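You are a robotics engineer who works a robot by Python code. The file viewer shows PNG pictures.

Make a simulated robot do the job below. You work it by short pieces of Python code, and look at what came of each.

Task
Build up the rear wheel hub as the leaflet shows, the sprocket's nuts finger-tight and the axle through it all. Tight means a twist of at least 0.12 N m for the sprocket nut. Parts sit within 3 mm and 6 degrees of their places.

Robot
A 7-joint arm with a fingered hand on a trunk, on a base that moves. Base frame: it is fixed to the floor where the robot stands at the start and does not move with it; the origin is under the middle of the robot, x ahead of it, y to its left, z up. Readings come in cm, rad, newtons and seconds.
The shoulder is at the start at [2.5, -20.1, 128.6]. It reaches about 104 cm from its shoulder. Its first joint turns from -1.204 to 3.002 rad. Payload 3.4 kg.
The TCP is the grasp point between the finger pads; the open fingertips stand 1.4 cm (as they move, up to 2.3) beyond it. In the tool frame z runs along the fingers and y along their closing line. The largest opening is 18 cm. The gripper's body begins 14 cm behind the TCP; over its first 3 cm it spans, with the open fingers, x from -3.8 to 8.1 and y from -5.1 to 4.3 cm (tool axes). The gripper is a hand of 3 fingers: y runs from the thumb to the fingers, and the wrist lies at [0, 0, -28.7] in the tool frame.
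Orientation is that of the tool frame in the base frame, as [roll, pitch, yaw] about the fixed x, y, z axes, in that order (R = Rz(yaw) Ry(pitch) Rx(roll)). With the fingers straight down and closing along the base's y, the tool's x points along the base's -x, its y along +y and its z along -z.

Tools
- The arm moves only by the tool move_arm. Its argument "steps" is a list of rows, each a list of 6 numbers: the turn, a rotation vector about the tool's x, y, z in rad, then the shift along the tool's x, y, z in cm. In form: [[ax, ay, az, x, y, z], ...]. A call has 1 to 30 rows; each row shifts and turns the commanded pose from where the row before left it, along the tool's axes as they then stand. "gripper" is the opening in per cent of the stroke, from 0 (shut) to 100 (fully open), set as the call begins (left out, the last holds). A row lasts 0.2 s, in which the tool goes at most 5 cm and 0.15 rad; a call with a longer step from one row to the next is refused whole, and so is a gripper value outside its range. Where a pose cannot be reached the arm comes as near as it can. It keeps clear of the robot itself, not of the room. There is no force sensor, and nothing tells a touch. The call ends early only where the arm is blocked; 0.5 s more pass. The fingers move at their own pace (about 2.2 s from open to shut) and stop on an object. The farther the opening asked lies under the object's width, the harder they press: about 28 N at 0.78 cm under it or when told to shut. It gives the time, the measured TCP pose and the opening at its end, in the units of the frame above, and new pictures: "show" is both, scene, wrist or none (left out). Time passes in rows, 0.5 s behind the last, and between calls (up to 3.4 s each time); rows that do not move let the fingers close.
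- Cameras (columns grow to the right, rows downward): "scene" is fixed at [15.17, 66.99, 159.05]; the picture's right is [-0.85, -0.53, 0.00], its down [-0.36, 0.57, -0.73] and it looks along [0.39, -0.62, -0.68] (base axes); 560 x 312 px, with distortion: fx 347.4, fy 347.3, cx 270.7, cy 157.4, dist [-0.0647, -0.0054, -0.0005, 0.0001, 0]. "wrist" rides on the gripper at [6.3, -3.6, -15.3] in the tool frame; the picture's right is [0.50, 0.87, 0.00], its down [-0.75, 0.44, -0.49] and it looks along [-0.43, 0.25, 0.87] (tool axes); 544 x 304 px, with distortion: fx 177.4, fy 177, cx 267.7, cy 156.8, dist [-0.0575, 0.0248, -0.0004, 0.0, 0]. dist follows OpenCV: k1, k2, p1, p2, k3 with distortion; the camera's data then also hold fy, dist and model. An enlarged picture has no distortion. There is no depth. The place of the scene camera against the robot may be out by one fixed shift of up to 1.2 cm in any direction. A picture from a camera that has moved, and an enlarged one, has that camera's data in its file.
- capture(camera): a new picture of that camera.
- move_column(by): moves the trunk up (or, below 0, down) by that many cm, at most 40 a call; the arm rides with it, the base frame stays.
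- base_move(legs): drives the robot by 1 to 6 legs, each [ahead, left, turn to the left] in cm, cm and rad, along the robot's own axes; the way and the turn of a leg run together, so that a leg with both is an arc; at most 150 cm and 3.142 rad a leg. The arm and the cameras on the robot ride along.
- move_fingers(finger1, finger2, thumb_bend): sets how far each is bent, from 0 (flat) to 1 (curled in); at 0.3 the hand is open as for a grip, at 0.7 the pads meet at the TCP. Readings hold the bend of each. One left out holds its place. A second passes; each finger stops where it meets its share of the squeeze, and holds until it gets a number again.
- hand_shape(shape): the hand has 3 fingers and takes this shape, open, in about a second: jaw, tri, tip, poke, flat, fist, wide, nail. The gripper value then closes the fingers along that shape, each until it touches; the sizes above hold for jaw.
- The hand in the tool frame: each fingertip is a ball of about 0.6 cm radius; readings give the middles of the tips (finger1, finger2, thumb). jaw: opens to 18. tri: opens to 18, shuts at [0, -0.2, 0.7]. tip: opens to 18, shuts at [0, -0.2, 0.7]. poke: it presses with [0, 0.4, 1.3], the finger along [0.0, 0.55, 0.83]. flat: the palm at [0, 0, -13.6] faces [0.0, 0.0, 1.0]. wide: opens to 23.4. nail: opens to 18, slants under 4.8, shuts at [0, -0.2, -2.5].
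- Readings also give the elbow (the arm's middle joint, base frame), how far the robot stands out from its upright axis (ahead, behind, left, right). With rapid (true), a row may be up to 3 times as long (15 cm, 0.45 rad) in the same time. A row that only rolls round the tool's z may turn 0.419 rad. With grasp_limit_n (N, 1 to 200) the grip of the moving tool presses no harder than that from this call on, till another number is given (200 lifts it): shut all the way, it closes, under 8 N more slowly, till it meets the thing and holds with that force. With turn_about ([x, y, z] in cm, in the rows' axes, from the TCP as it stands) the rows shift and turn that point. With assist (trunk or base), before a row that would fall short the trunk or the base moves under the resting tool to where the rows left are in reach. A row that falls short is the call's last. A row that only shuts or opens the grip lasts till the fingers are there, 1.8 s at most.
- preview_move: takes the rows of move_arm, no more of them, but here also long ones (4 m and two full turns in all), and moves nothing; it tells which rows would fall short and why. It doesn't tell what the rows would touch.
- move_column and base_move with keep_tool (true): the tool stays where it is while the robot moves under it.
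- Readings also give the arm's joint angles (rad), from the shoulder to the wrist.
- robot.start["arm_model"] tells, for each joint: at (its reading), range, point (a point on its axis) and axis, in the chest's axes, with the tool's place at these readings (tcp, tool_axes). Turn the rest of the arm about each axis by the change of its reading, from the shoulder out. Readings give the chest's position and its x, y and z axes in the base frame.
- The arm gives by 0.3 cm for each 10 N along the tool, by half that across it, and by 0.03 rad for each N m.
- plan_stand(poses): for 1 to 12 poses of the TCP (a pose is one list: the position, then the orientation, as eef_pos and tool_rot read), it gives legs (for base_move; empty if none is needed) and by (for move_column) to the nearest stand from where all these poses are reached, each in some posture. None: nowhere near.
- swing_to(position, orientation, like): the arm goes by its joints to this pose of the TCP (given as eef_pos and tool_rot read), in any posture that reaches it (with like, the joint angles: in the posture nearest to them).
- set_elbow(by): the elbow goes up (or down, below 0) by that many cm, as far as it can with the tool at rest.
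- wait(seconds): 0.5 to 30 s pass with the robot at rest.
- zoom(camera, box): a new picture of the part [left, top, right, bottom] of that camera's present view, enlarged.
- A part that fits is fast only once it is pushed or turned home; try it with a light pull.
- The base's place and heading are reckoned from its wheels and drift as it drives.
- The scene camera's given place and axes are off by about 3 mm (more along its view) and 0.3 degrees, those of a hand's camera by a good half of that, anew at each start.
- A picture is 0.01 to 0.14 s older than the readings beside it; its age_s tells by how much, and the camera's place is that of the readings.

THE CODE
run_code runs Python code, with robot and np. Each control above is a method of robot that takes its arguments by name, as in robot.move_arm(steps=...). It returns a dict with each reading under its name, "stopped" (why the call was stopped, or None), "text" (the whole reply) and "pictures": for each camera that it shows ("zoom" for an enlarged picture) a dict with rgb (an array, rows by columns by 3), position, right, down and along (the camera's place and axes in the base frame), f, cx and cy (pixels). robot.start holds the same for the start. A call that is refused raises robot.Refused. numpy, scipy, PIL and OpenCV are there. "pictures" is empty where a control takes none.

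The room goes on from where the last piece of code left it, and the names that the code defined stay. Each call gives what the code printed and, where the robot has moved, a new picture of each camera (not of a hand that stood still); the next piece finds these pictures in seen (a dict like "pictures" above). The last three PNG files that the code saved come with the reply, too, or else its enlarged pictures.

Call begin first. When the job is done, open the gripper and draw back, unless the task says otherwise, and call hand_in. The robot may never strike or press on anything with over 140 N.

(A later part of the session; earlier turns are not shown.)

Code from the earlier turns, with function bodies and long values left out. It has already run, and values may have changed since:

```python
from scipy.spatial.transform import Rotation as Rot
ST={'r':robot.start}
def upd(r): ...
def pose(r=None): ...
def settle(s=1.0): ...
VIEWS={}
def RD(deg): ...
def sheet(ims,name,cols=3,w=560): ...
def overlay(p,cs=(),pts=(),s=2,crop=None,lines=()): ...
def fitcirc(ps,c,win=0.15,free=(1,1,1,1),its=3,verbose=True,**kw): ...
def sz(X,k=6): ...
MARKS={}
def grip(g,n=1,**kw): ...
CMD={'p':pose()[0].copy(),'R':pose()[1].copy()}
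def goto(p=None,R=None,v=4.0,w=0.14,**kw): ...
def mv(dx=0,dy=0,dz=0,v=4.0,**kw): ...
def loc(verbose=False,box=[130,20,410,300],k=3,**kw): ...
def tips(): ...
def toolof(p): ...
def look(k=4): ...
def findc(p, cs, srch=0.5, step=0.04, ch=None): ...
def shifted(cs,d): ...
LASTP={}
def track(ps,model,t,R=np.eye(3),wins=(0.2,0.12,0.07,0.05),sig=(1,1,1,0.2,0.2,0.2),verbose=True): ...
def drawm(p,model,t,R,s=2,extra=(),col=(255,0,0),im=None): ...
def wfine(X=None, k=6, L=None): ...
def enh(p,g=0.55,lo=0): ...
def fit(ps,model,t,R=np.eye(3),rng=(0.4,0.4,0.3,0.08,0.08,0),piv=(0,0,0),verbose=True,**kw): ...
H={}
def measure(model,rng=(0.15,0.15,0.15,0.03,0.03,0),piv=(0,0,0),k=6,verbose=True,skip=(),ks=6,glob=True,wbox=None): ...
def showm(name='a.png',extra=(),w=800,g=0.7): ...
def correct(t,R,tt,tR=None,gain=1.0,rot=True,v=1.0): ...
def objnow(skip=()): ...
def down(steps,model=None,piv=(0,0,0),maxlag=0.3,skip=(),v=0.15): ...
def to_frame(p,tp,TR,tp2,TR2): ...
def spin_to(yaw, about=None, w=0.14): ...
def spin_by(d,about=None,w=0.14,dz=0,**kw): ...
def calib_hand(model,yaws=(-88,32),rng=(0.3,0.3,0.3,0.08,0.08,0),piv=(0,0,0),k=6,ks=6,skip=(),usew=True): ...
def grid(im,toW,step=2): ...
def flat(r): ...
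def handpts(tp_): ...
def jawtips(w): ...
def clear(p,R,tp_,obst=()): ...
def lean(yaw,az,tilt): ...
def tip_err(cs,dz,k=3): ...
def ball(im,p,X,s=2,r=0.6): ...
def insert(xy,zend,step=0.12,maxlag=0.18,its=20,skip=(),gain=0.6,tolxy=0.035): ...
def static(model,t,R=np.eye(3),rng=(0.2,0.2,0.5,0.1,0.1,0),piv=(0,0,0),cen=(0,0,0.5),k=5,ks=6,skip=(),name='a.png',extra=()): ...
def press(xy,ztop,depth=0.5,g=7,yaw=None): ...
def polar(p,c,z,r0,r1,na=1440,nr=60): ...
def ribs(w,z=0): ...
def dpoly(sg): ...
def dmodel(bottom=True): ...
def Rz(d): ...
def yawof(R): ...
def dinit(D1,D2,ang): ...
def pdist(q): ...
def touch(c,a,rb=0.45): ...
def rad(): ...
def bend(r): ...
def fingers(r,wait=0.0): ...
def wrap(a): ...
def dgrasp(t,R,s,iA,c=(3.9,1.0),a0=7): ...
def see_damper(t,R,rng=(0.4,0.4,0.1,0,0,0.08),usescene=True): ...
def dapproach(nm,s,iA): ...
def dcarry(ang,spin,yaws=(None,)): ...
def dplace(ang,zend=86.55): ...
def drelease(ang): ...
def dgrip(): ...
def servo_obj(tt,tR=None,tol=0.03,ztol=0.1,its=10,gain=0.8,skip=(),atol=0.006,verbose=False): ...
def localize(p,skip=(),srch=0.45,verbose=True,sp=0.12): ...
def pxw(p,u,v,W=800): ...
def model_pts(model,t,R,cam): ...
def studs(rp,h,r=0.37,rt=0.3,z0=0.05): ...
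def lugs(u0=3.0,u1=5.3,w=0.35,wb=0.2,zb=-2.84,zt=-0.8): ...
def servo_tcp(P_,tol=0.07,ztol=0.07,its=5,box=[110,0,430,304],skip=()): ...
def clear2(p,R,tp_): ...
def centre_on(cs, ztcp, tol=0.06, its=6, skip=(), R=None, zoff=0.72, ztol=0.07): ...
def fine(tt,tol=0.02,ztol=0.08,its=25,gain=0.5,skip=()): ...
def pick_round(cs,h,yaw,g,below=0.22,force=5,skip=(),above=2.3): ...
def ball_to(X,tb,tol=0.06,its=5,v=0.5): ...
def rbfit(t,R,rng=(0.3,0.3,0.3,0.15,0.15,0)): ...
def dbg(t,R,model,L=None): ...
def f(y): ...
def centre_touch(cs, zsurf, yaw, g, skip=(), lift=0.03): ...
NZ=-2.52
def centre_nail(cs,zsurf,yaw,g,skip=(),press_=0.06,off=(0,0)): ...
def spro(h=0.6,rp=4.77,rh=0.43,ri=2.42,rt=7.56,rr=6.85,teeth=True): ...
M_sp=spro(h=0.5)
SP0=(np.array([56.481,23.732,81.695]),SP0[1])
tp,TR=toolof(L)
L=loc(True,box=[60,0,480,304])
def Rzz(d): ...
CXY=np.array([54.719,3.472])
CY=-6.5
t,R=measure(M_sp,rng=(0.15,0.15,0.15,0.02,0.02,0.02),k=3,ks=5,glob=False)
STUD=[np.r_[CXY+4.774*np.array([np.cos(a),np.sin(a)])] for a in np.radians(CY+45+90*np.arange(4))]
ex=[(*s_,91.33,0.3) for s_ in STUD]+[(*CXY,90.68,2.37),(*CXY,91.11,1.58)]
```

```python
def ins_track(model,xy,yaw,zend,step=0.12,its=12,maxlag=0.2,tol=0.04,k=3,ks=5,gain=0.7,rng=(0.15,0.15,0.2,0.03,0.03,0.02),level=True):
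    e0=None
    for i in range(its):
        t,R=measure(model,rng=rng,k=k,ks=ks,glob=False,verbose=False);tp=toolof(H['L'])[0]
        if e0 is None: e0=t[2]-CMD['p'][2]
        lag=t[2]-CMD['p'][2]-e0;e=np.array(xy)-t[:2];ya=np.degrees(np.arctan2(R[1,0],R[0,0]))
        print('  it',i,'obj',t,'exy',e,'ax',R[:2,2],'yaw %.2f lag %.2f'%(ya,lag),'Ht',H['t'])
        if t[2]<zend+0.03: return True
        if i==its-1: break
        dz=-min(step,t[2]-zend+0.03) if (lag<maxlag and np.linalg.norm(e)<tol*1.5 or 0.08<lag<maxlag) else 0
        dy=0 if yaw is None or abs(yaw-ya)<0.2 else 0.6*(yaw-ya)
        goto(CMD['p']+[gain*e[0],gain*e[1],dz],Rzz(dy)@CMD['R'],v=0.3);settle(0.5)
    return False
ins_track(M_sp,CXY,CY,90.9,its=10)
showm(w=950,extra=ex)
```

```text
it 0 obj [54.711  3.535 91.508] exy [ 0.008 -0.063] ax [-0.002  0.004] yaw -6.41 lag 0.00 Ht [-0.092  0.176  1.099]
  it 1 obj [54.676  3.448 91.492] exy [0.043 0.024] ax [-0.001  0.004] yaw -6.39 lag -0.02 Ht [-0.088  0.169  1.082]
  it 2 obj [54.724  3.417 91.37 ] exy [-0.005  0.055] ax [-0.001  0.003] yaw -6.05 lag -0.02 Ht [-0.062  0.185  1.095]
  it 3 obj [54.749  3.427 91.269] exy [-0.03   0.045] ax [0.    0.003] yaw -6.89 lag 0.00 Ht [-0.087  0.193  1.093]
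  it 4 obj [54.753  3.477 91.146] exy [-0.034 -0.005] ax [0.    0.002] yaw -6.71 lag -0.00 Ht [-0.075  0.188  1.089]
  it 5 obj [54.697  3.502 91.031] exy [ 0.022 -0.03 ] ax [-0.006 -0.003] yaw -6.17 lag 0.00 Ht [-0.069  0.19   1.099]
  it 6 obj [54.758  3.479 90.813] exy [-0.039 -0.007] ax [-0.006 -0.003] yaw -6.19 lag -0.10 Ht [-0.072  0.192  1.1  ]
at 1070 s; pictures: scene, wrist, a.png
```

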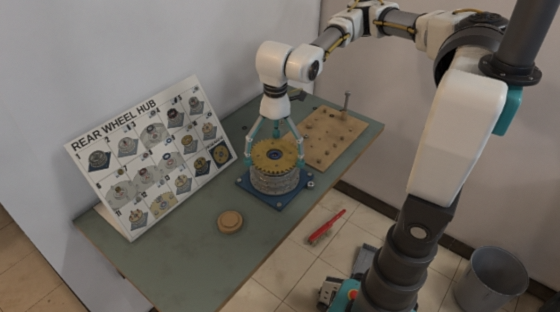

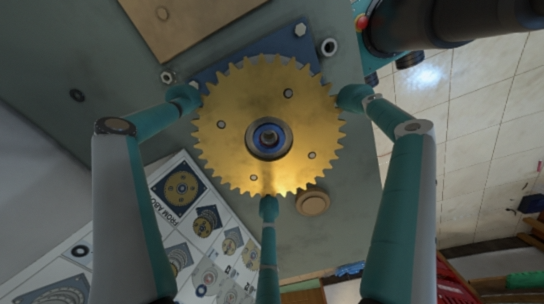

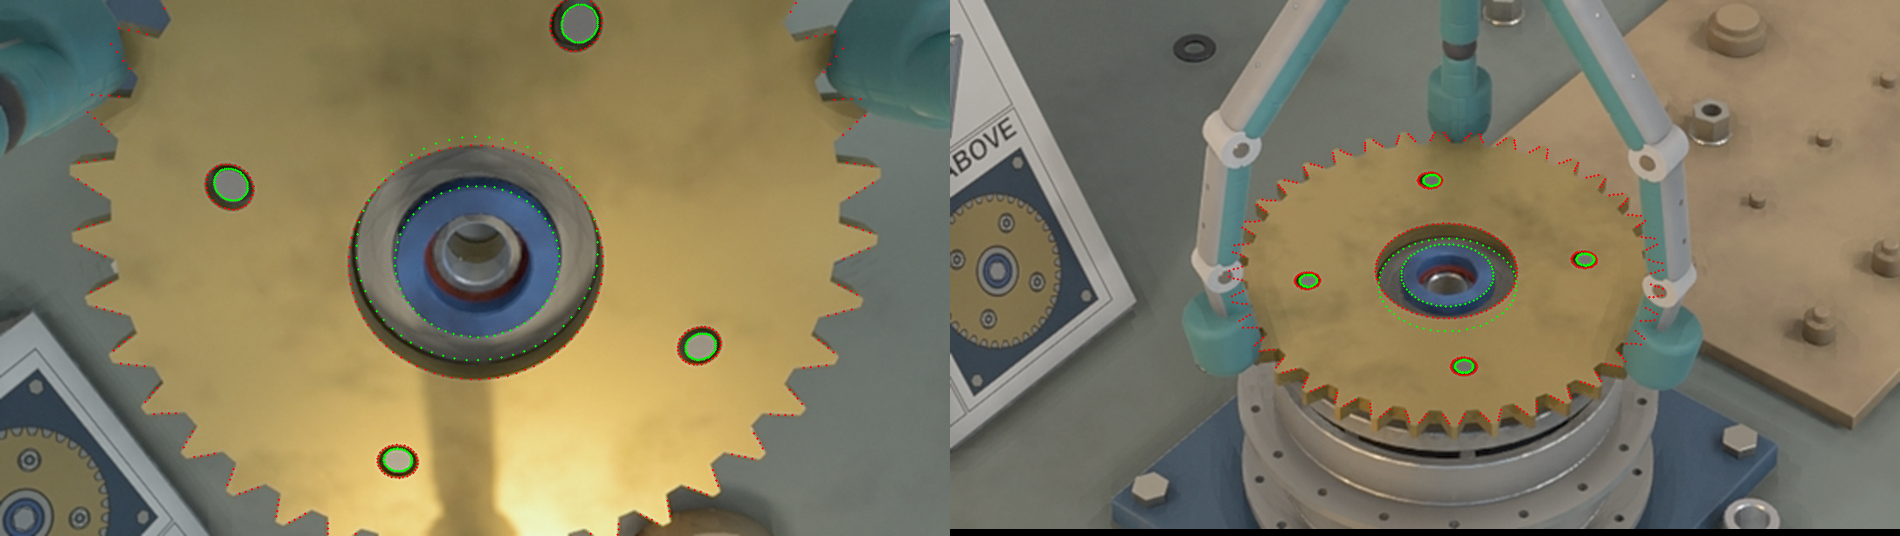

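```python
ins_track(M_sp,CXY,CY,89.51,step=0.17,its=12)
showm(w=950,extra=ex)
```

```text
it 0 obj [54.758  3.479 90.813] exy [-0.039 -0.007] ax [-0.006 -0.003] yaw -6.19 lag 0.00 Ht [-0.071  0.192  1.1  ]
  it 1 obj [54.676  3.496 90.694] exy [ 0.043 -0.024] ax [-0.004 -0.003] yaw -6.68 lag 0.05 Ht [-0.071  0.187  1.096]
  it 2 obj [54.74   3.488 90.573] exy [-0.021 -0.016] ax [-0.005 -0.004] yaw -6.85 lag 0.10 Ht [-0.087  0.198  1.085]
  it 3 obj [54.766  3.459 90.366] exy [-0.047  0.013] ax [-0.004 -0.003] yaw -6.73 lag 0.06 Ht [-0.07   0.198  1.114]
  it 4 obj [54.667  3.465 90.239] exy [0.052 0.007] ax [-0.003 -0.004] yaw -6.25 lag 0.11 Ht [-0.069  0.187  1.096]
  it 5 obj [54.696  3.459 90.124] exy [0.023 0.013] ax [-0.003 -0.004] yaw -6.25 lag 0.16 Ht [-0.067  0.19   1.1  ]
  it 6 obj [54.695  3.466 89.91 ] exy [0.024 0.006] ax [-0.005 -0.   ] yaw -6.66 lag 0.12 Ht [-0.069  0.203  1.128]
  it 7 obj [54.738  3.486 89.705] exy [-0.019 -0.014] ax [-0.005 -0.   ] yaw -6.68 lag 0.08 Ht [-0.074  0.18   1.107]
  it 8 obj [54.748  3.519 89.631] exy [-0.029 -0.047] ax [-0.001 -0.001] yaw -6.68 lag 0.18 Ht [-0.05   0.167  1.116]
  it 9 obj [54.746  3.523 89.635] exy [-0.027 -0.051] ax [-0.001 -0.001] yaw -6.69 lag 0.33 Ht [-0.071  0.184  1.096]
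  it 10 obj [54.717  3.468 89.637] exy [0.002 0.004] ax [-0.001 -0.001] yaw -7.27 lag 0.34 Ht [-0.15   0.195  1.104]
  it 11 obj [54.723  3.467 89.643] exy [-0.004  0.005] ax [-0.001 -0.   ] yaw -7.23 lag 0.34 Ht [-0.116  0.173  1.07 ]
at 1083 s; pictures: scene, wrist, a.png
```

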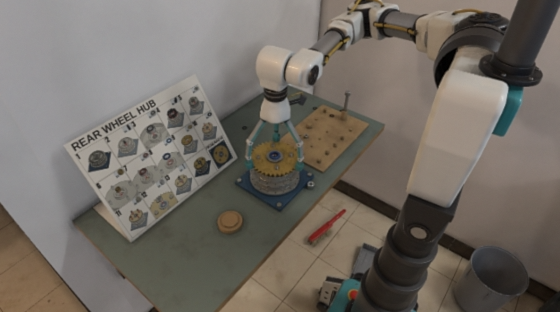

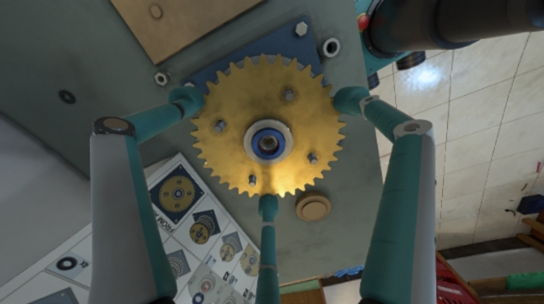

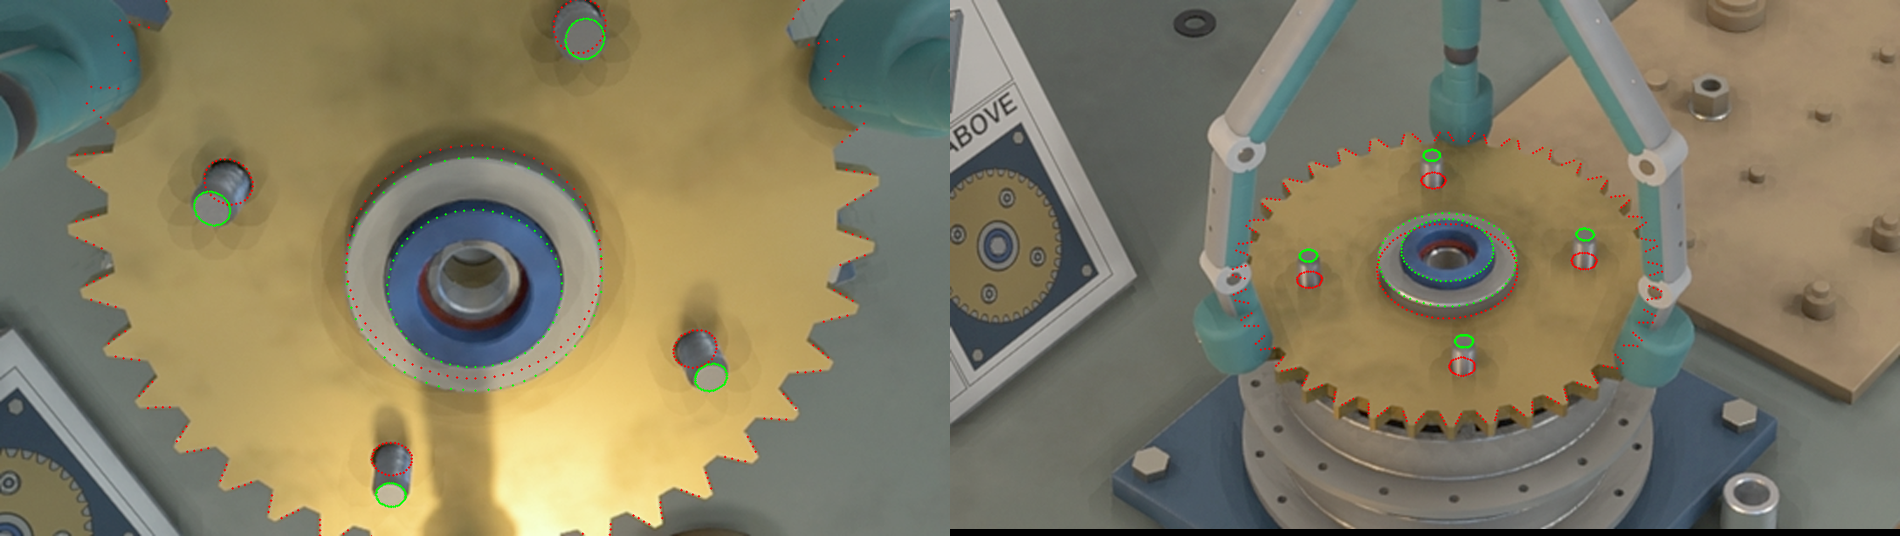

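```python
mv(dz=0.15,v=0.3);grip(95);settle(1.5);mv(dz=4.5,v=1.5);settle(0.8)
M_sp=spro(h=0.62)
t,R=static(M_sp,[54.72,3.47,89.51],Rzz(-7),rng=(0.1,0.1,0.1,0.01,0.01,0.02),k=3,ks=5,cen=(0,0,0.6));SP1=(t,R)
M_top=[('c',1.18,2.37,'all'),('c',1.61,1.58,'all'),('c',1.61,1.035,'all')]+[('o',(4.774*np.cos(a),4.774*np.sin(a),0),[('c',1.82,0.3,'all',24),('s',0.75,1.67,0.37)]) for a in np.radians([45,135,225,315])]
t,R=track([LASTP['w'],LASTP['s']],M_top,[*CXY,89.51],Rzz(-6.5),wins=(0.08,0.05,0.04));CARP=(t,R)
VIEWS['d0']=LASTP['w'];VIEWS['d0s']=LASTP['s']
STUD=[(t+R@[4.774*np.cos(a),4.774*np.sin(a),1.82]) for a in np.radians([45,135,225,315])];print(STUD)
ims=[]
for S_ in STUD:
    w=wfine(S_,8,L=LASTP['L']);s=sz(S_,6);c=fitcirc([w,s],[*S_,0.3],0.06);ims.append(overlay(w,[c]))
sheet(ims,'b.png',2,700)
```

```text
track t [54.729  3.448 89.524] axis [-0.001  0.     1.   ] tilt 0.0 yaw -7.4 [(393, 275), (446, 315)]
track t [54.727  3.471 89.512] axis [-0.001 -0.     1.   ] tilt 0.0 yaw -6.6 [(322, 253), (312, 191)]
[array([58.469,  6.434, 91.335]), array([51.763,  7.214, 91.331]), array([50.983,  0.507, 91.329]), array([57.689, -0.272, 91.333])]
circle [58.469  6.443 91.356  0.293] n 120 inl 110 med 0.007
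circle [51.769  7.219 91.357  0.295] n 115 inl 111 med 0.004
circle [50.992  0.521 91.342  0.296] n 106 inl 97 med 0.004
circle [57.7   -0.256 91.354  0.297] n 111 inl 106 med 0.004
at 1088 s; pictures: scene, wrist, a.png, b.png
```

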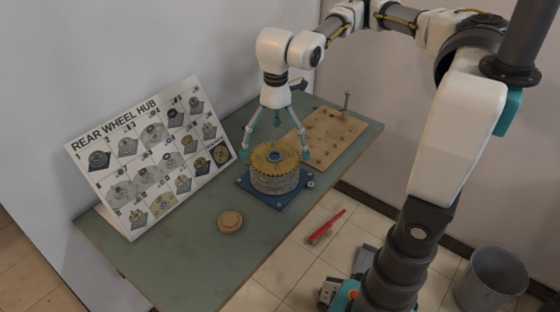

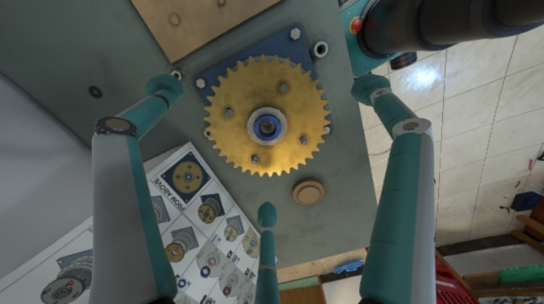

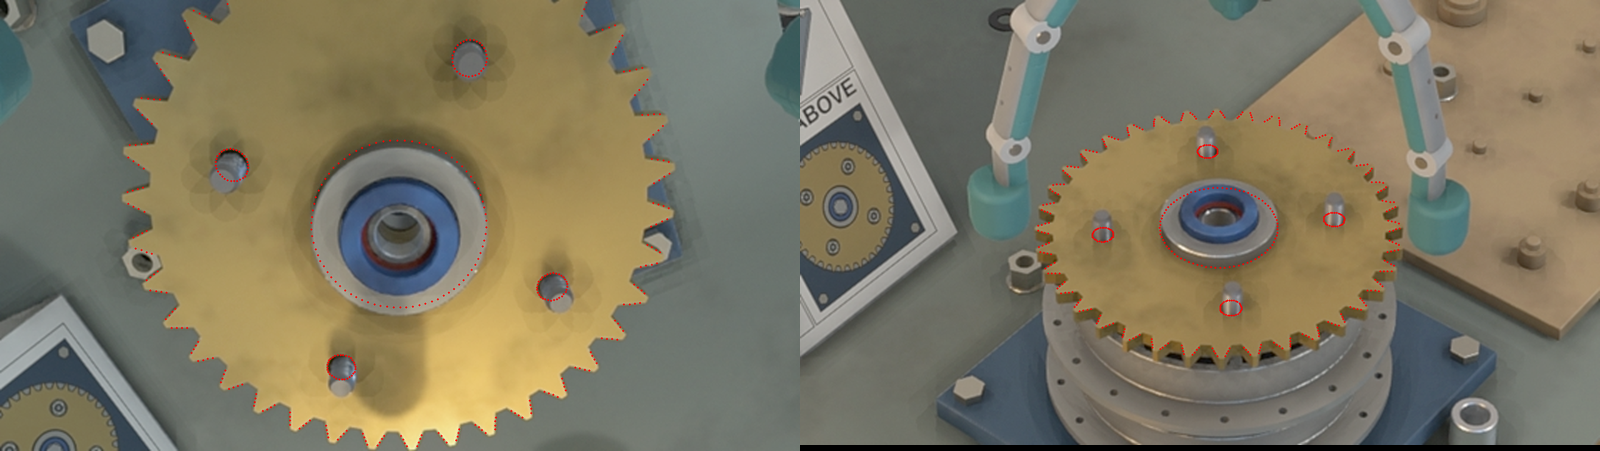

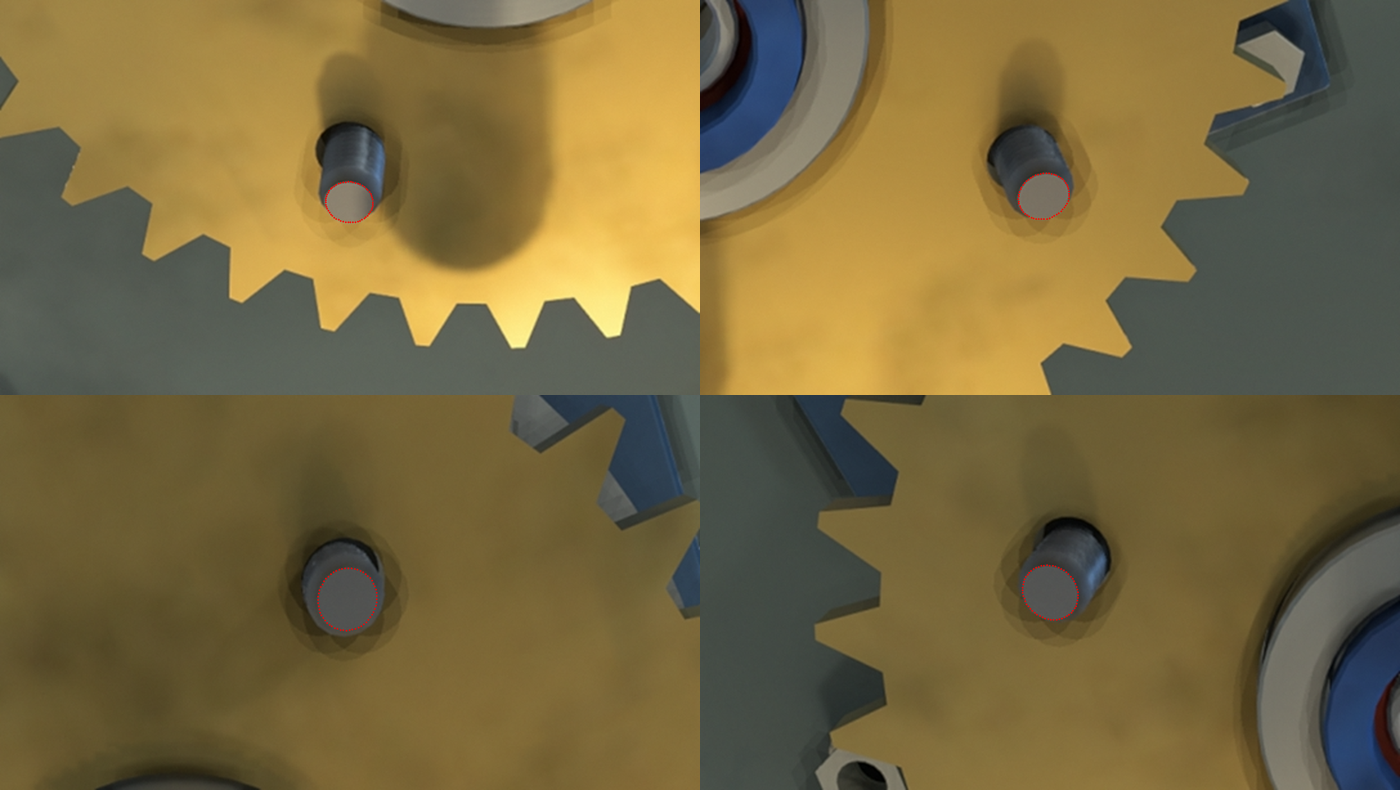

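```python
STUD=np.array([[58.469,6.443,91.35],[51.769,7.219,91.35],[50.992,0.521,91.35],[57.70,-0.256,91.35]])
mv(dz=5,v=3);r=upd(robot.hand_shape(shape='nail'));grip(16,grasp_limit_n=5);settle(1.5);print(tips(),ST['r']['width'])
print(NZ)
p=pose()[0]
sheet([sz(p+[0,0,4],3),sz(p+[0,0,2.5],6),look(3),look(6)],'a.png',2,900)
```

```text
[[ 1.83  1.13 -2.53]
 [-1.8   1.16 -2.58]
 [ 0.01 -2.03 -2.54]] 2.88
-2.52
at 1094 s; pictures: scene, wrist, a.png
```

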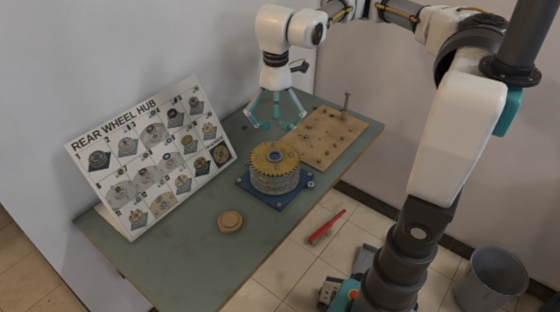

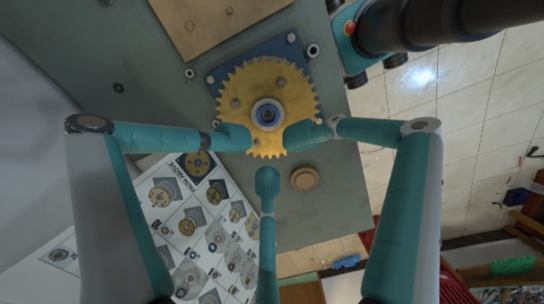

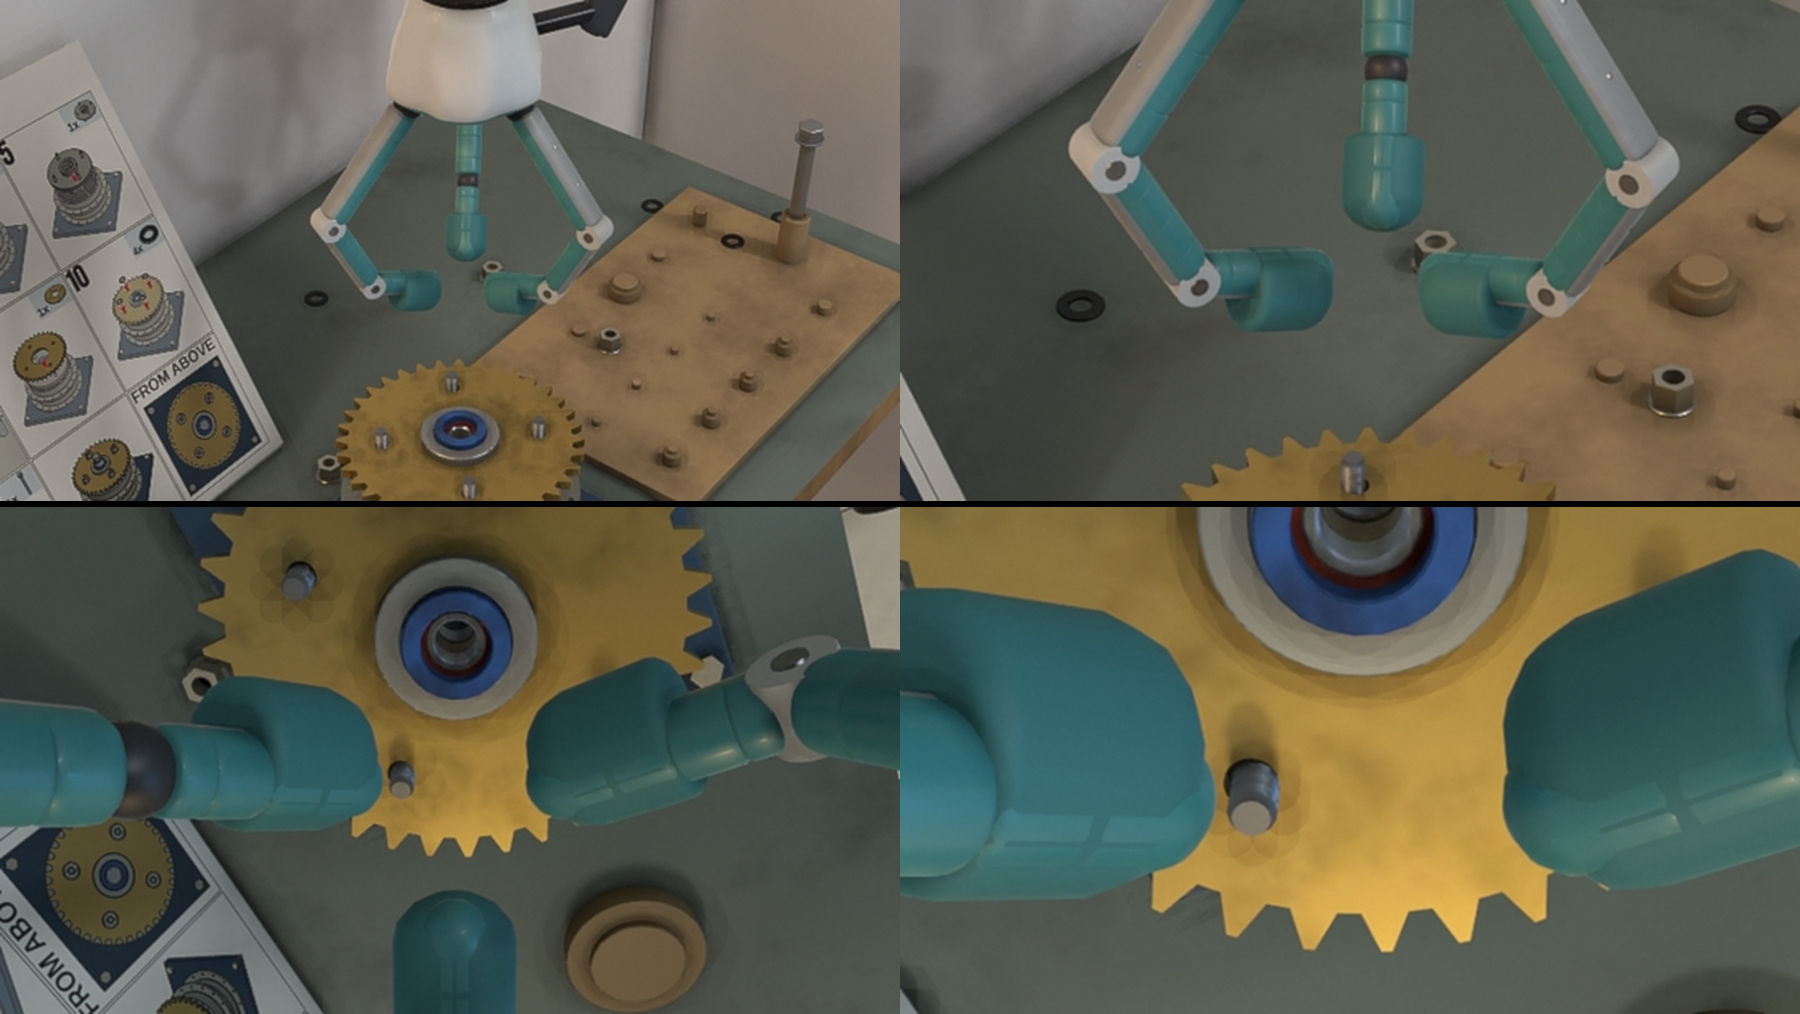

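```python
wA=np.array([78.045,-13.29,80.29])
print(clear(np.r_[wA[:2],80.12-1.72],RD(23.7),tips()))
def pv(p,R):
    r=robot.preview_move(steps=[list(map(float,list(Rot.from_matrix(CMD['R'].T@R).as_rotvec())+list(CMD['R'].T@(np.array(p)-CMD['p']))))]);print(r['text'][:400])
pv(np.r_[wA[:2],78.4],RD(23.7))
goto([70,-10,97],RD(23.7),v=4);goto(np.r_[wA[:2],92],v=3);goto(np.r_[wA[:2],82.5],v=3);settle(0.8)
L=loc(True,box=[110,0,430,304]);w=wfine(wA,6,L=L);s=sz(wA,6)
c1=fitcirc([w,s],[*wA,0.95],0.12);c2=fitcirc([w,s],[*wA,0.405],0.1)
sheet([overlay(enh(w),[c1,c2]),overlay(enh(s),[c1,c2])],'a.png',2,900);print(ST['r']['text'][:900])
```

```text
{'wall': 3.16, 'leaf': 5.49, 'table': 0.19}
every row is in reach
fingertips at the last pose, as now bent (base frame): [[75.9, -13.4, 80.8], [79.2, -12.0, 80.8], [78.8, -15.6, 80.8]]
loc n=1 (wA) med 4.06 px d [-0.094  0.017 -0.017] [0.001 0.013 0.004]
circle [ 78.122 -13.322  80.268   0.988] n 107 inl 67 med 0.018
circle [ 78.099 -13.314  80.248   0.365] n 113 inl 69 med 0.020
t: 1100.1
eef_pos: [77.94, -13.91, 82.18]
tool_rot: [-3.139, -0.005, -2.726]
width: 2.88
shape: nail
bend: [0.69, 0.69, 0.48]
fingertips: [[1.83, 1.13, -2.53], [-1.8, 1.16, -2.58], [0.01, -2.03, -2.54]]
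joint angles: [1.306, 0.616, -1.58, 1.384, 1.368, -1.367, -1.197]
elbow: [46.41, -30.99, 119.48]
trunk travel left (down, up): [-39.3, 15.0]
robot x, y, heading: [12.03, 8.71, 0.0]
stands out: [72.0, 26.8, 25.6, 47.5]
chest position: [13.01, 8.36, 128.61]
chest axes: [[0.9998, -0.0017, -0.0206], [0.0018, 1.0, 0.004], [0.0206, -0.0041, 0.9998]]
at 1100 s; pictures: scene, wrist, a.png
```

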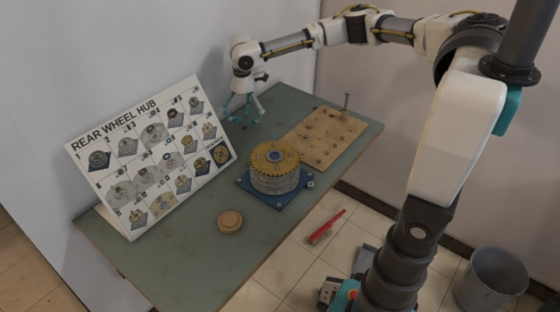

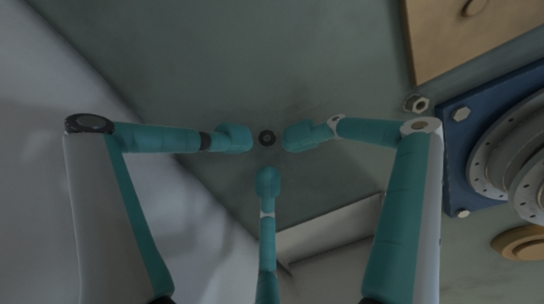

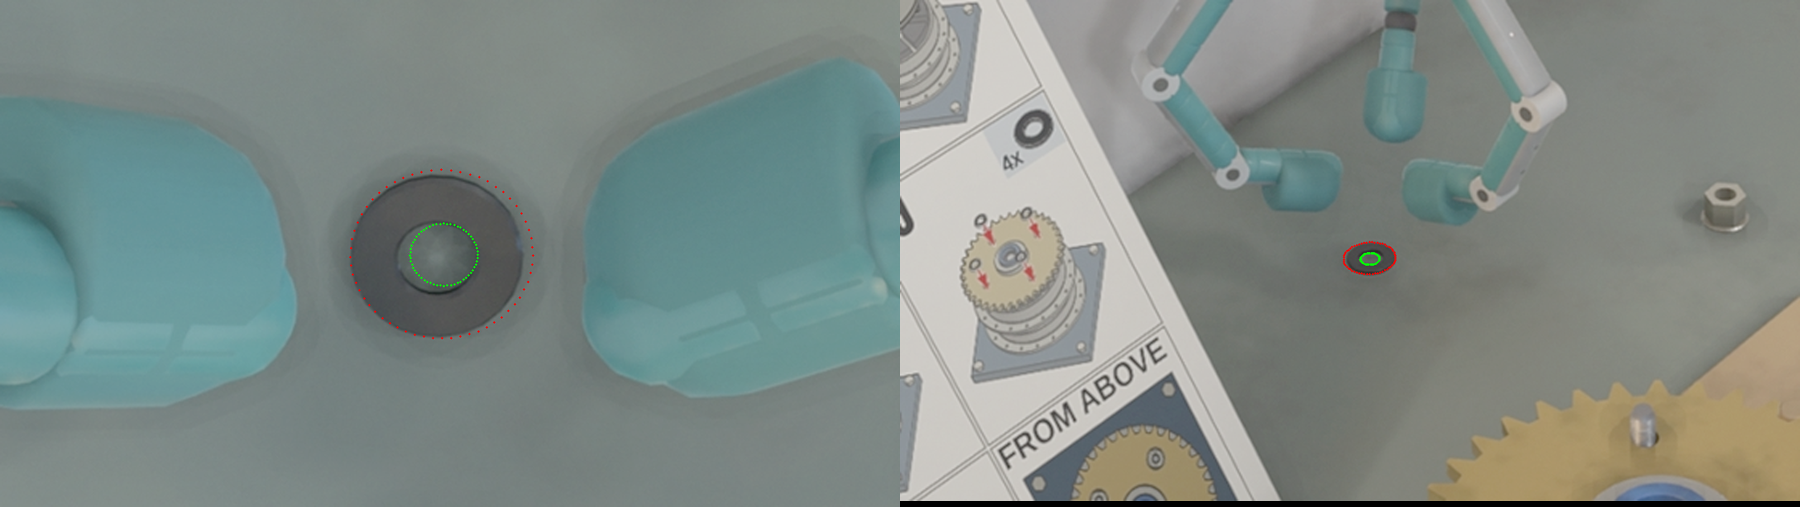

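```python
OLDM['wA']=MARKS.pop('wA')
WB=[100,0,544,304]
L=loc(True,box=WB);print(toolof(L)[0],pose()[0],CMD['p'])
M_w=[('c',0.17,0.95,'all'),('c',0.17,0.405,'all')]
def wash(X,L,k=6,free=(1,1,1,0),r=(0.95,0.405),srch=0.5):
    # washer top centre from the wrist picture alone (size gives depth)
    w=wfine(X,k,L=L);cs=[(*X,r[0]),(*X,r[1])];d,s=findc(w,cs,srch);X=np.array(X,float)+[*d,0]
    return w,X,s
w,X,s=wash(wA,L);print(X,s)
c1=fitcirc([w],[*X,0.95],0.05,free=(1,1,0,1));c2=fitcirc([w],[*X,0.405],0.05,free=(1,1,0,1))
s=sz(wA,6);c3=fitcirc([s],[*X,0.405],0.08,free=(1,1,0,1))
sheet([overlay(enh(w),[c1,c2]),overlay(enh(s),[c1,c2])],'a.png',2,900)
```

```text
loc n=2 (b1,nut3) med 0.06 px d [-0.246  0.039  0.118] [-0.257  0.121 -0.324]
[ 77.683 -13.756  82.491] [ 77.94 -13.91  82.18] [ 78.045 -13.29   82.5  ]
[ 78.055 -13.285  80.29 ] 2.4573242461895664
circle [ 78.053 -13.278  80.29    0.956] n 72 inl 72 med 0.006
circle [ 78.055 -13.283  80.29    0.405] n 69 inl 69 med 0.005
circle [ 78.011 -13.264  80.29    0.405] n 50 inl 49 med 0.005
at 1100 s; pictures: a.png
```

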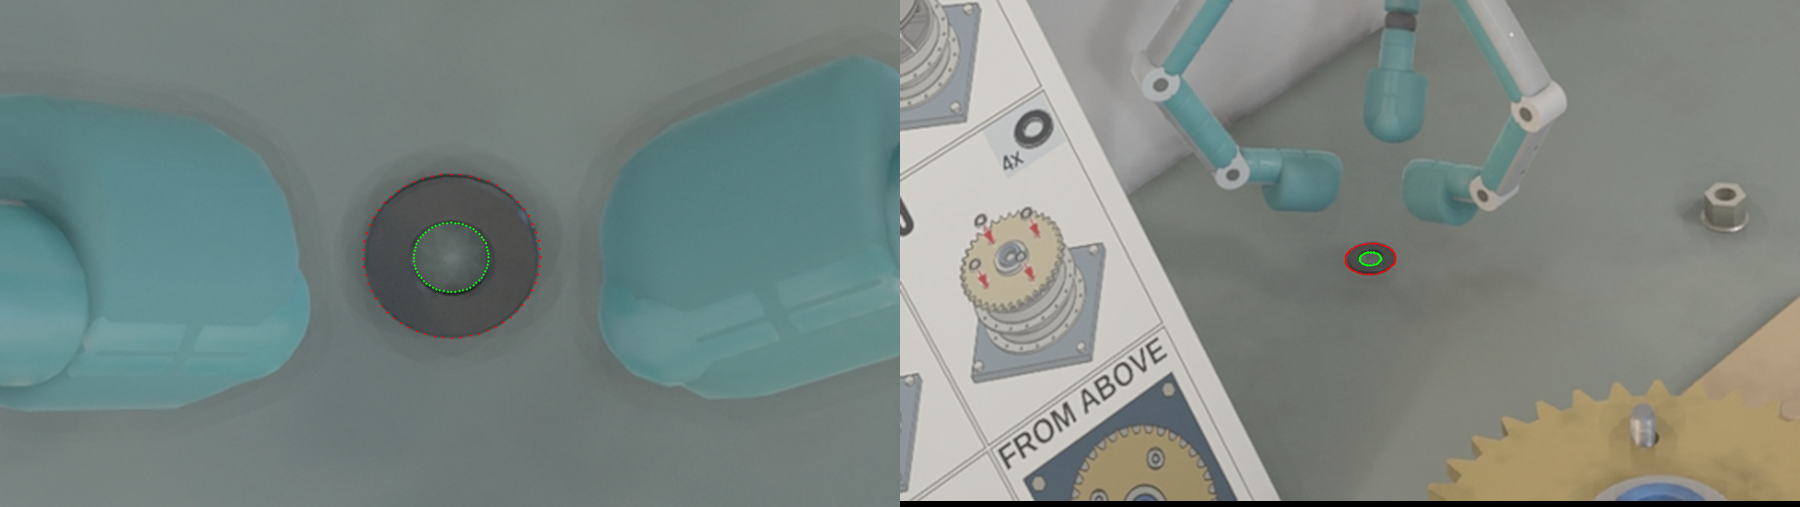

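```python
LB=[100,0,544,304]
def centre_on(cs,ztcp,tol=0.06,its=6,skip=(),R=None,zoff=0.72,ztol=0.07,off=(0,0)):
    for i in range(its):
        settle(0.6);L=loc(skip=skip,box=LB);w=wfine(cs[0][:3],5,L=L);d,s=findc(w,cs,0.5);tp,TR=toolof(L)
        e=np.r_[np.array(cs[0][:2])+d+off,ztcp-zoff]-(tp+TR[:,2]*zoff)
        if (np.hypot(*e[:2])<tol and abs(e[2])<ztol) or i==its-1: break
        mv(*(0.85*e),v=0.6)
    print('  centre',i,'err',e,'score %.2f'%s,'n',L.get('nloc'),'at',np.array(cs[0][:2])+d,'zax',TR[:2,2]);LASTP.update(p=w,cs=shifted(cs,d),L=L);return shifted(cs,d)
def touchdown(cs,steps,zoff=NZ,stop=0.12):
    L=loc(box=LB);e0=toolof(L)[0][2]-CMD['p'][2]
    for dz in steps:
        mv(dz=-dz,v=0.2);settle(0.5);L=loc(box=LB);tp,TR=toolof(L);w=wfine(cs[0][:3],5,L=L);d,s=findc(w,cs,0.4)
        lag=tp[2]-CMD['p'][2]-e0
        print('  td z %.3f lag %.2f'%(tp[2],lag),'read %.2f'%pose()[0][2],'exy',np.array(cs[0][:2])+d-(tp+TR[:,2]*zoff)[:2],'tipz',tips()[:,2],'n',L['nloc'])
        LASTP.update(L=L,p=w)
        if lag>stop: break
cs=[(*X,0.95),(*X,0.405)]
mv(0.36,0.47,-2.7,v=1.5);cs=centre_on(cs,79.7,0.1,3,zoff=NZ,ztol=0.12);mv(dz=-0.95,v=0.5);cs=centre_on(cs,78.7,0.05,8,zoff=NZ,ztol=0.06)
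touchdown(cs,[0.15,0.1,0.1,0.1,0.1])
sheet([enh(look(6)),enh(sz(wA,6))],'a.png',2,900)
```

```text
centre 1 err [-0.04  -0.013 -0.038] score 2.38 n 3 at [ 78.06 -13.28] zax [-0.005 -0.003]
  centre 0 err [-0.022 -0.036 -0.037] score 2.43 n 3 at [ 78.045 -13.265] zax [-0.004 -0.003]
  td z 78.598 lag 0.01 read 78.46 exy [0.014 0.026] tipz [-2.53 -2.58 -2.54] n 3
  td z 78.562 lag 0.08 read 78.45 exy [ 0.018 -0.044] tipz [-2.53 -2.58 -2.54] n 3
  td z 78.502 lag 0.12 read 78.27 exy [-0.041 -0.044] tipz [-2.53 -2.58 -2.54] n 3
  td z 78.401 lag 0.11 read 78.20 exy [-0.077 -0.021] tipz [-2.53 -2.58 -2.51] n 3
  td z 78.406 lag 0.22 read 78.21 exy [-0.078 -0.013] tipz [-2.53 -2.58 -2.51] n 3
at 1109 s; pictures: scene, wrist, a.png
```

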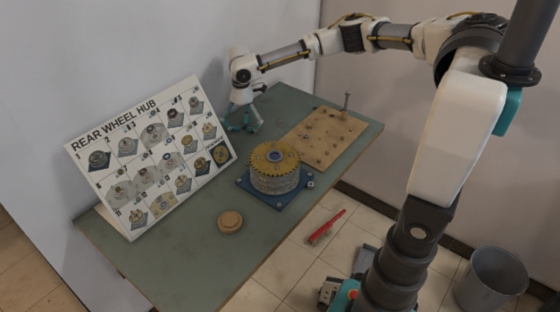

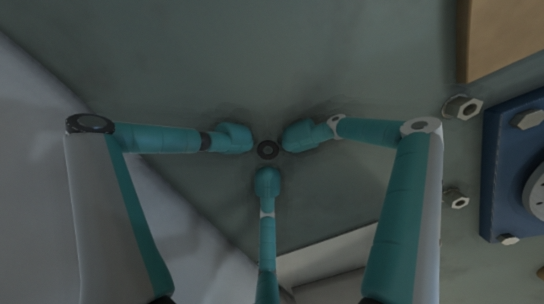

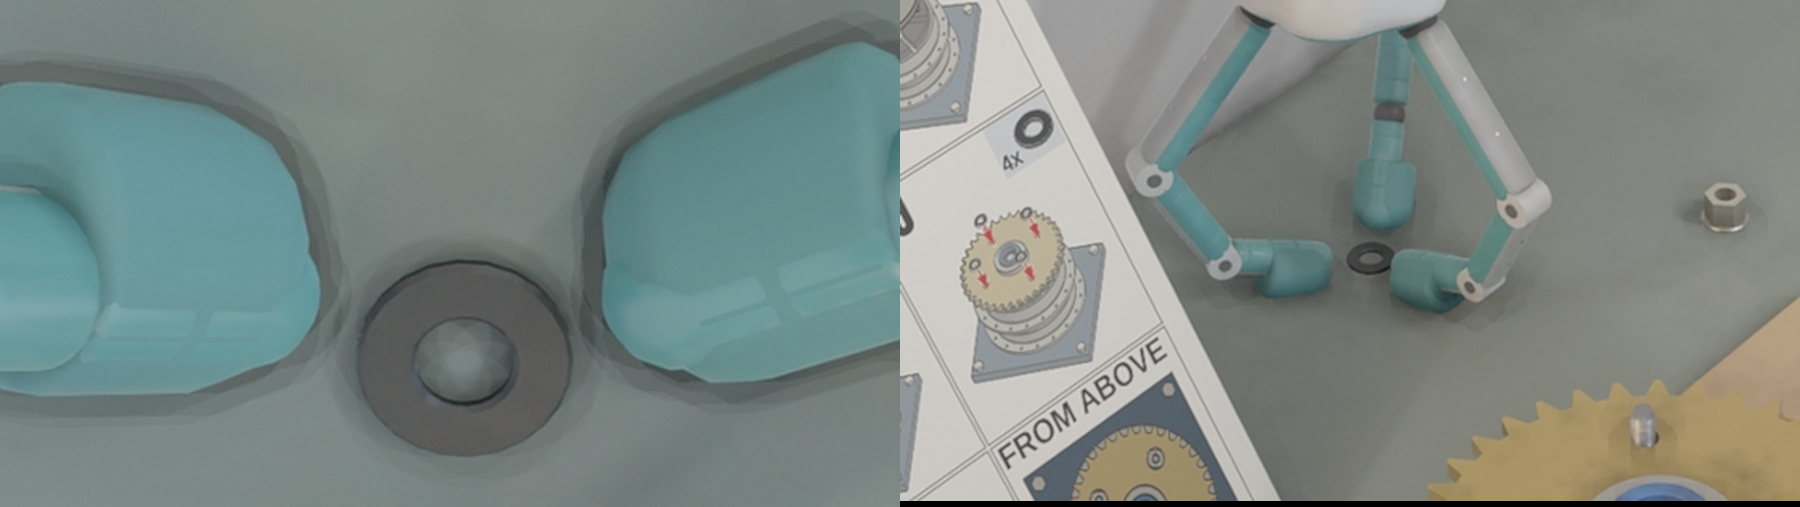

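```python
r=grip(0,grasp_limit_n=5);settle(0.8);print(rad(),tips()[:,2],ST['r']['width']);i1=enh(look(6));i2=enh(sz(wA,8))
mv(dz=0.9,v=0.8);settle(0.6);print(rad(),tips()[:,2],ST['r']['width']);i3=enh(look(6));i4=enh(sz(wA,8))
sheet([i1,i2,i3,i4],'a.png',2,900)
```

```text
[1.47 1.4  0.86] [-2.43 -2.4  -2.47] 1.04
[1.38 1.31 1.01] [-2.39 -2.38 -2.37] 1.02
at 1113 s; pictures: scene, wrist, a.png
```

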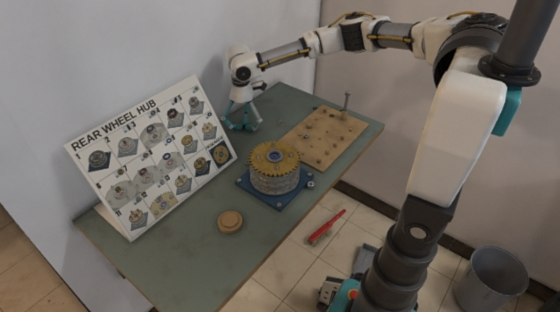

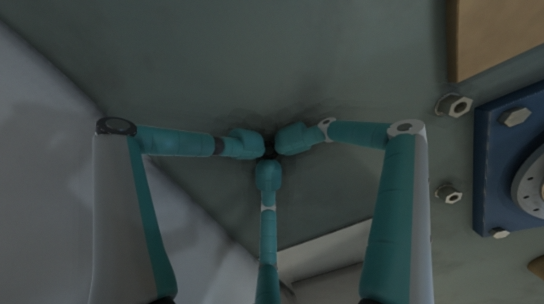

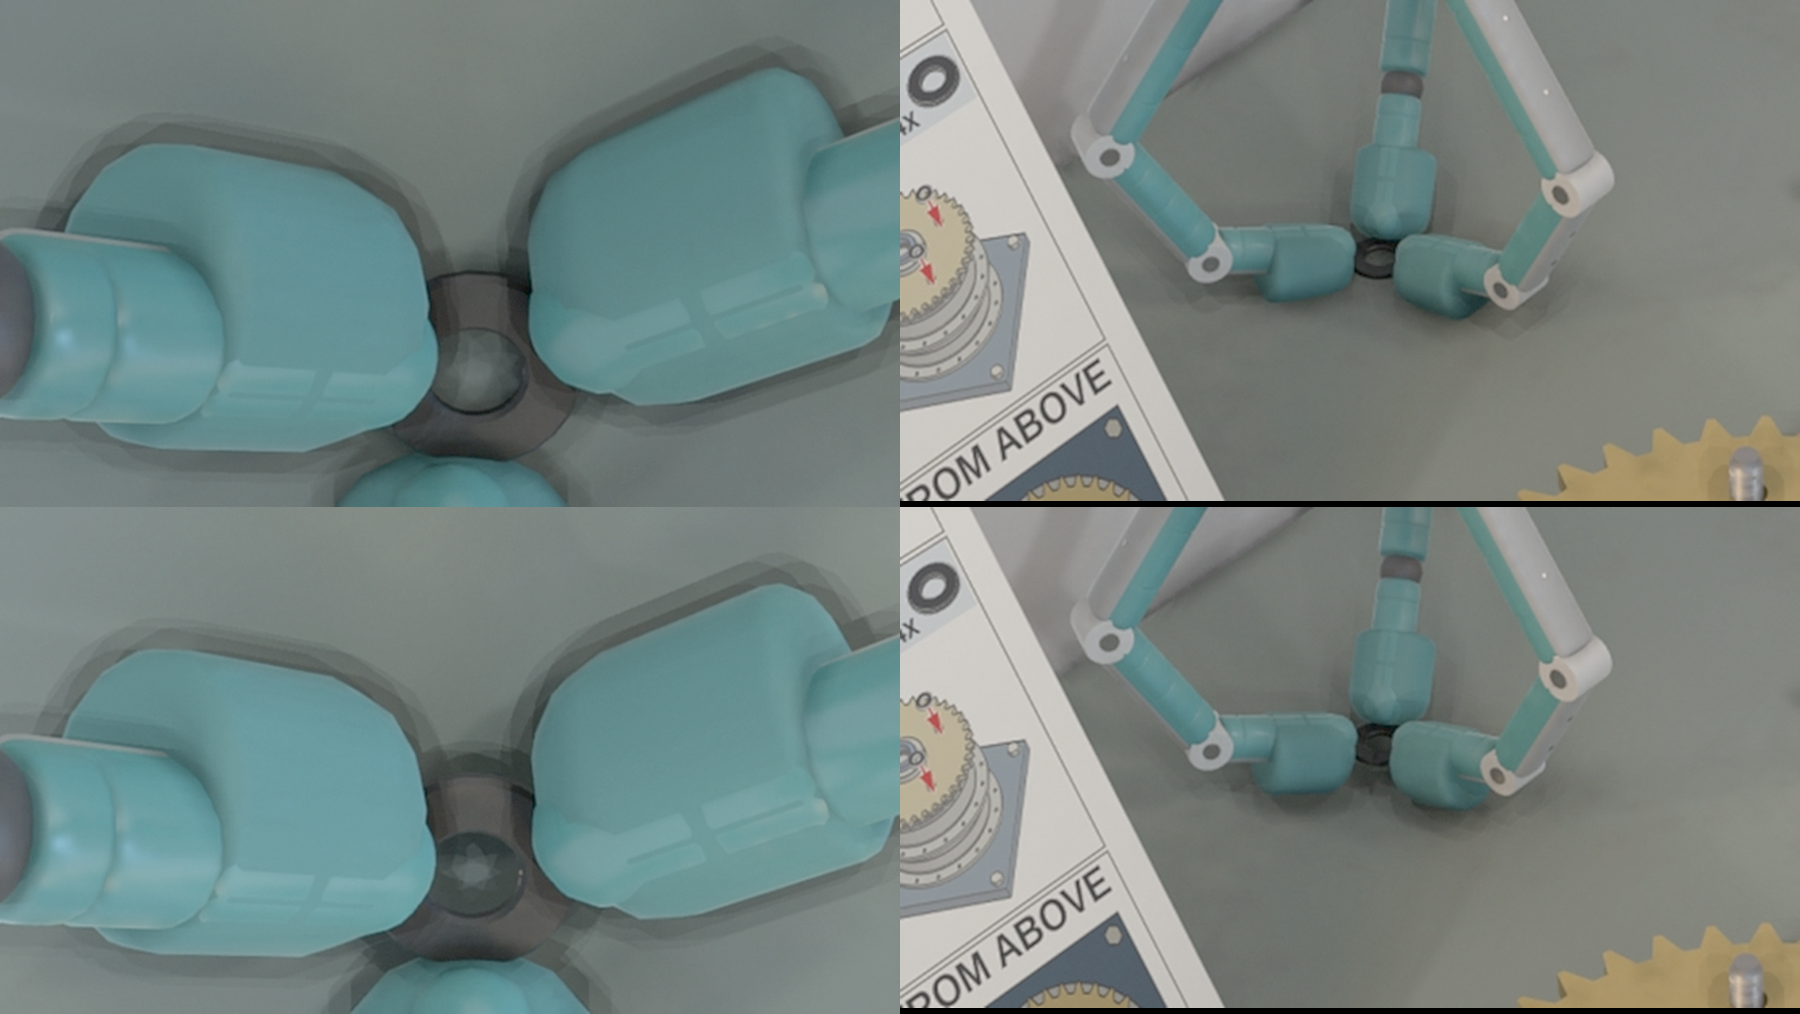

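```python
def measure(model,rng=(0.15,0.15,0.15,0.03,0.03,0),piv=(0,0,0),k=6,verbose=True,skip=(),ks=6,glob=True,wbox=None,usew=True):
    L=loc(False,skip=skip,box=wbox or LB);tp,TR=toolof(L);t=tp+TR@H['t'];R=TR@H['R']
    cen=t+R@np.array(H.get('cen',piv))
    w=wfine(cen,k,L=L);s=sz(cen,ks)
    if glob: t,R=fit([w,s],model,t,R,rng,piv,verbose=verbose)
    else: t,R=track([w,s],model,t,R,wins=(0.1,0.06,0.04),sig=np.maximum(rng,1e-5),verbose=verbose)
    H.update(t=TR.T@(t-tp),R=TR.T@R,w=w,s=s,wt=t,wR=R,model=model,L=L)
    return t,R
def objnow(skip=()):
    L=loc(False,skip=skip,box=LB);tp,TR=toolof(L);H['L']=L;return tp+TR@H['t'],TR@H['R']
M_w=[('c',0.17,0.95,'all'),('c',0.17,0.405,'all'),('c',0,0.95,'near')]
L=loc(box=LB);tp,TR=toolof(L);H.update(t=np.array([0,0.15,-1.72]),R=TR.T.copy(),cen=(0,0,0.1))
t,R=measure(M_w,rng=(0.2,0.2,0.2,0.1,0.1,0),k=8);print(H['t'],H['R'][:,2]);i1=drawm(enh(H['w']),M_w,t,R)
settle(5);print(rad(),tips()[:,2])
t,R=measure(M_w,rng=(0.2,0.2,0.2,0.1,0.1,0),k=8);print(H['t'],H['R'][:,2])
sheet([i1,drawm(enh(H['w']),M_w,t,R),drawm(enh(H['s']),M_w,t,R)],'a.png',2,900)
```

```text
track t [ 77.987 -13.149  80.91 ] axis [-0.022 -0.044  0.999] tilt 2.8 yaw 0.0 [(68, 42), (29, 23)]
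[ 0.082  0.24  -1.772] [ 0.044 -0.034 -0.998]
[1.38 1.31 1.01] [-2.39 -2.38 -2.37]
track t [ 78.009 -13.148  80.846] axis [-0.064  0.042  0.997] tilt 4.4 yaw 0.1 [(64, 37), (29, 13)]
[ 0.055  0.231 -1.72 ] [ 0.047  0.062 -0.997]
at 1118 s; pictures: scene, wrist, a.png
```

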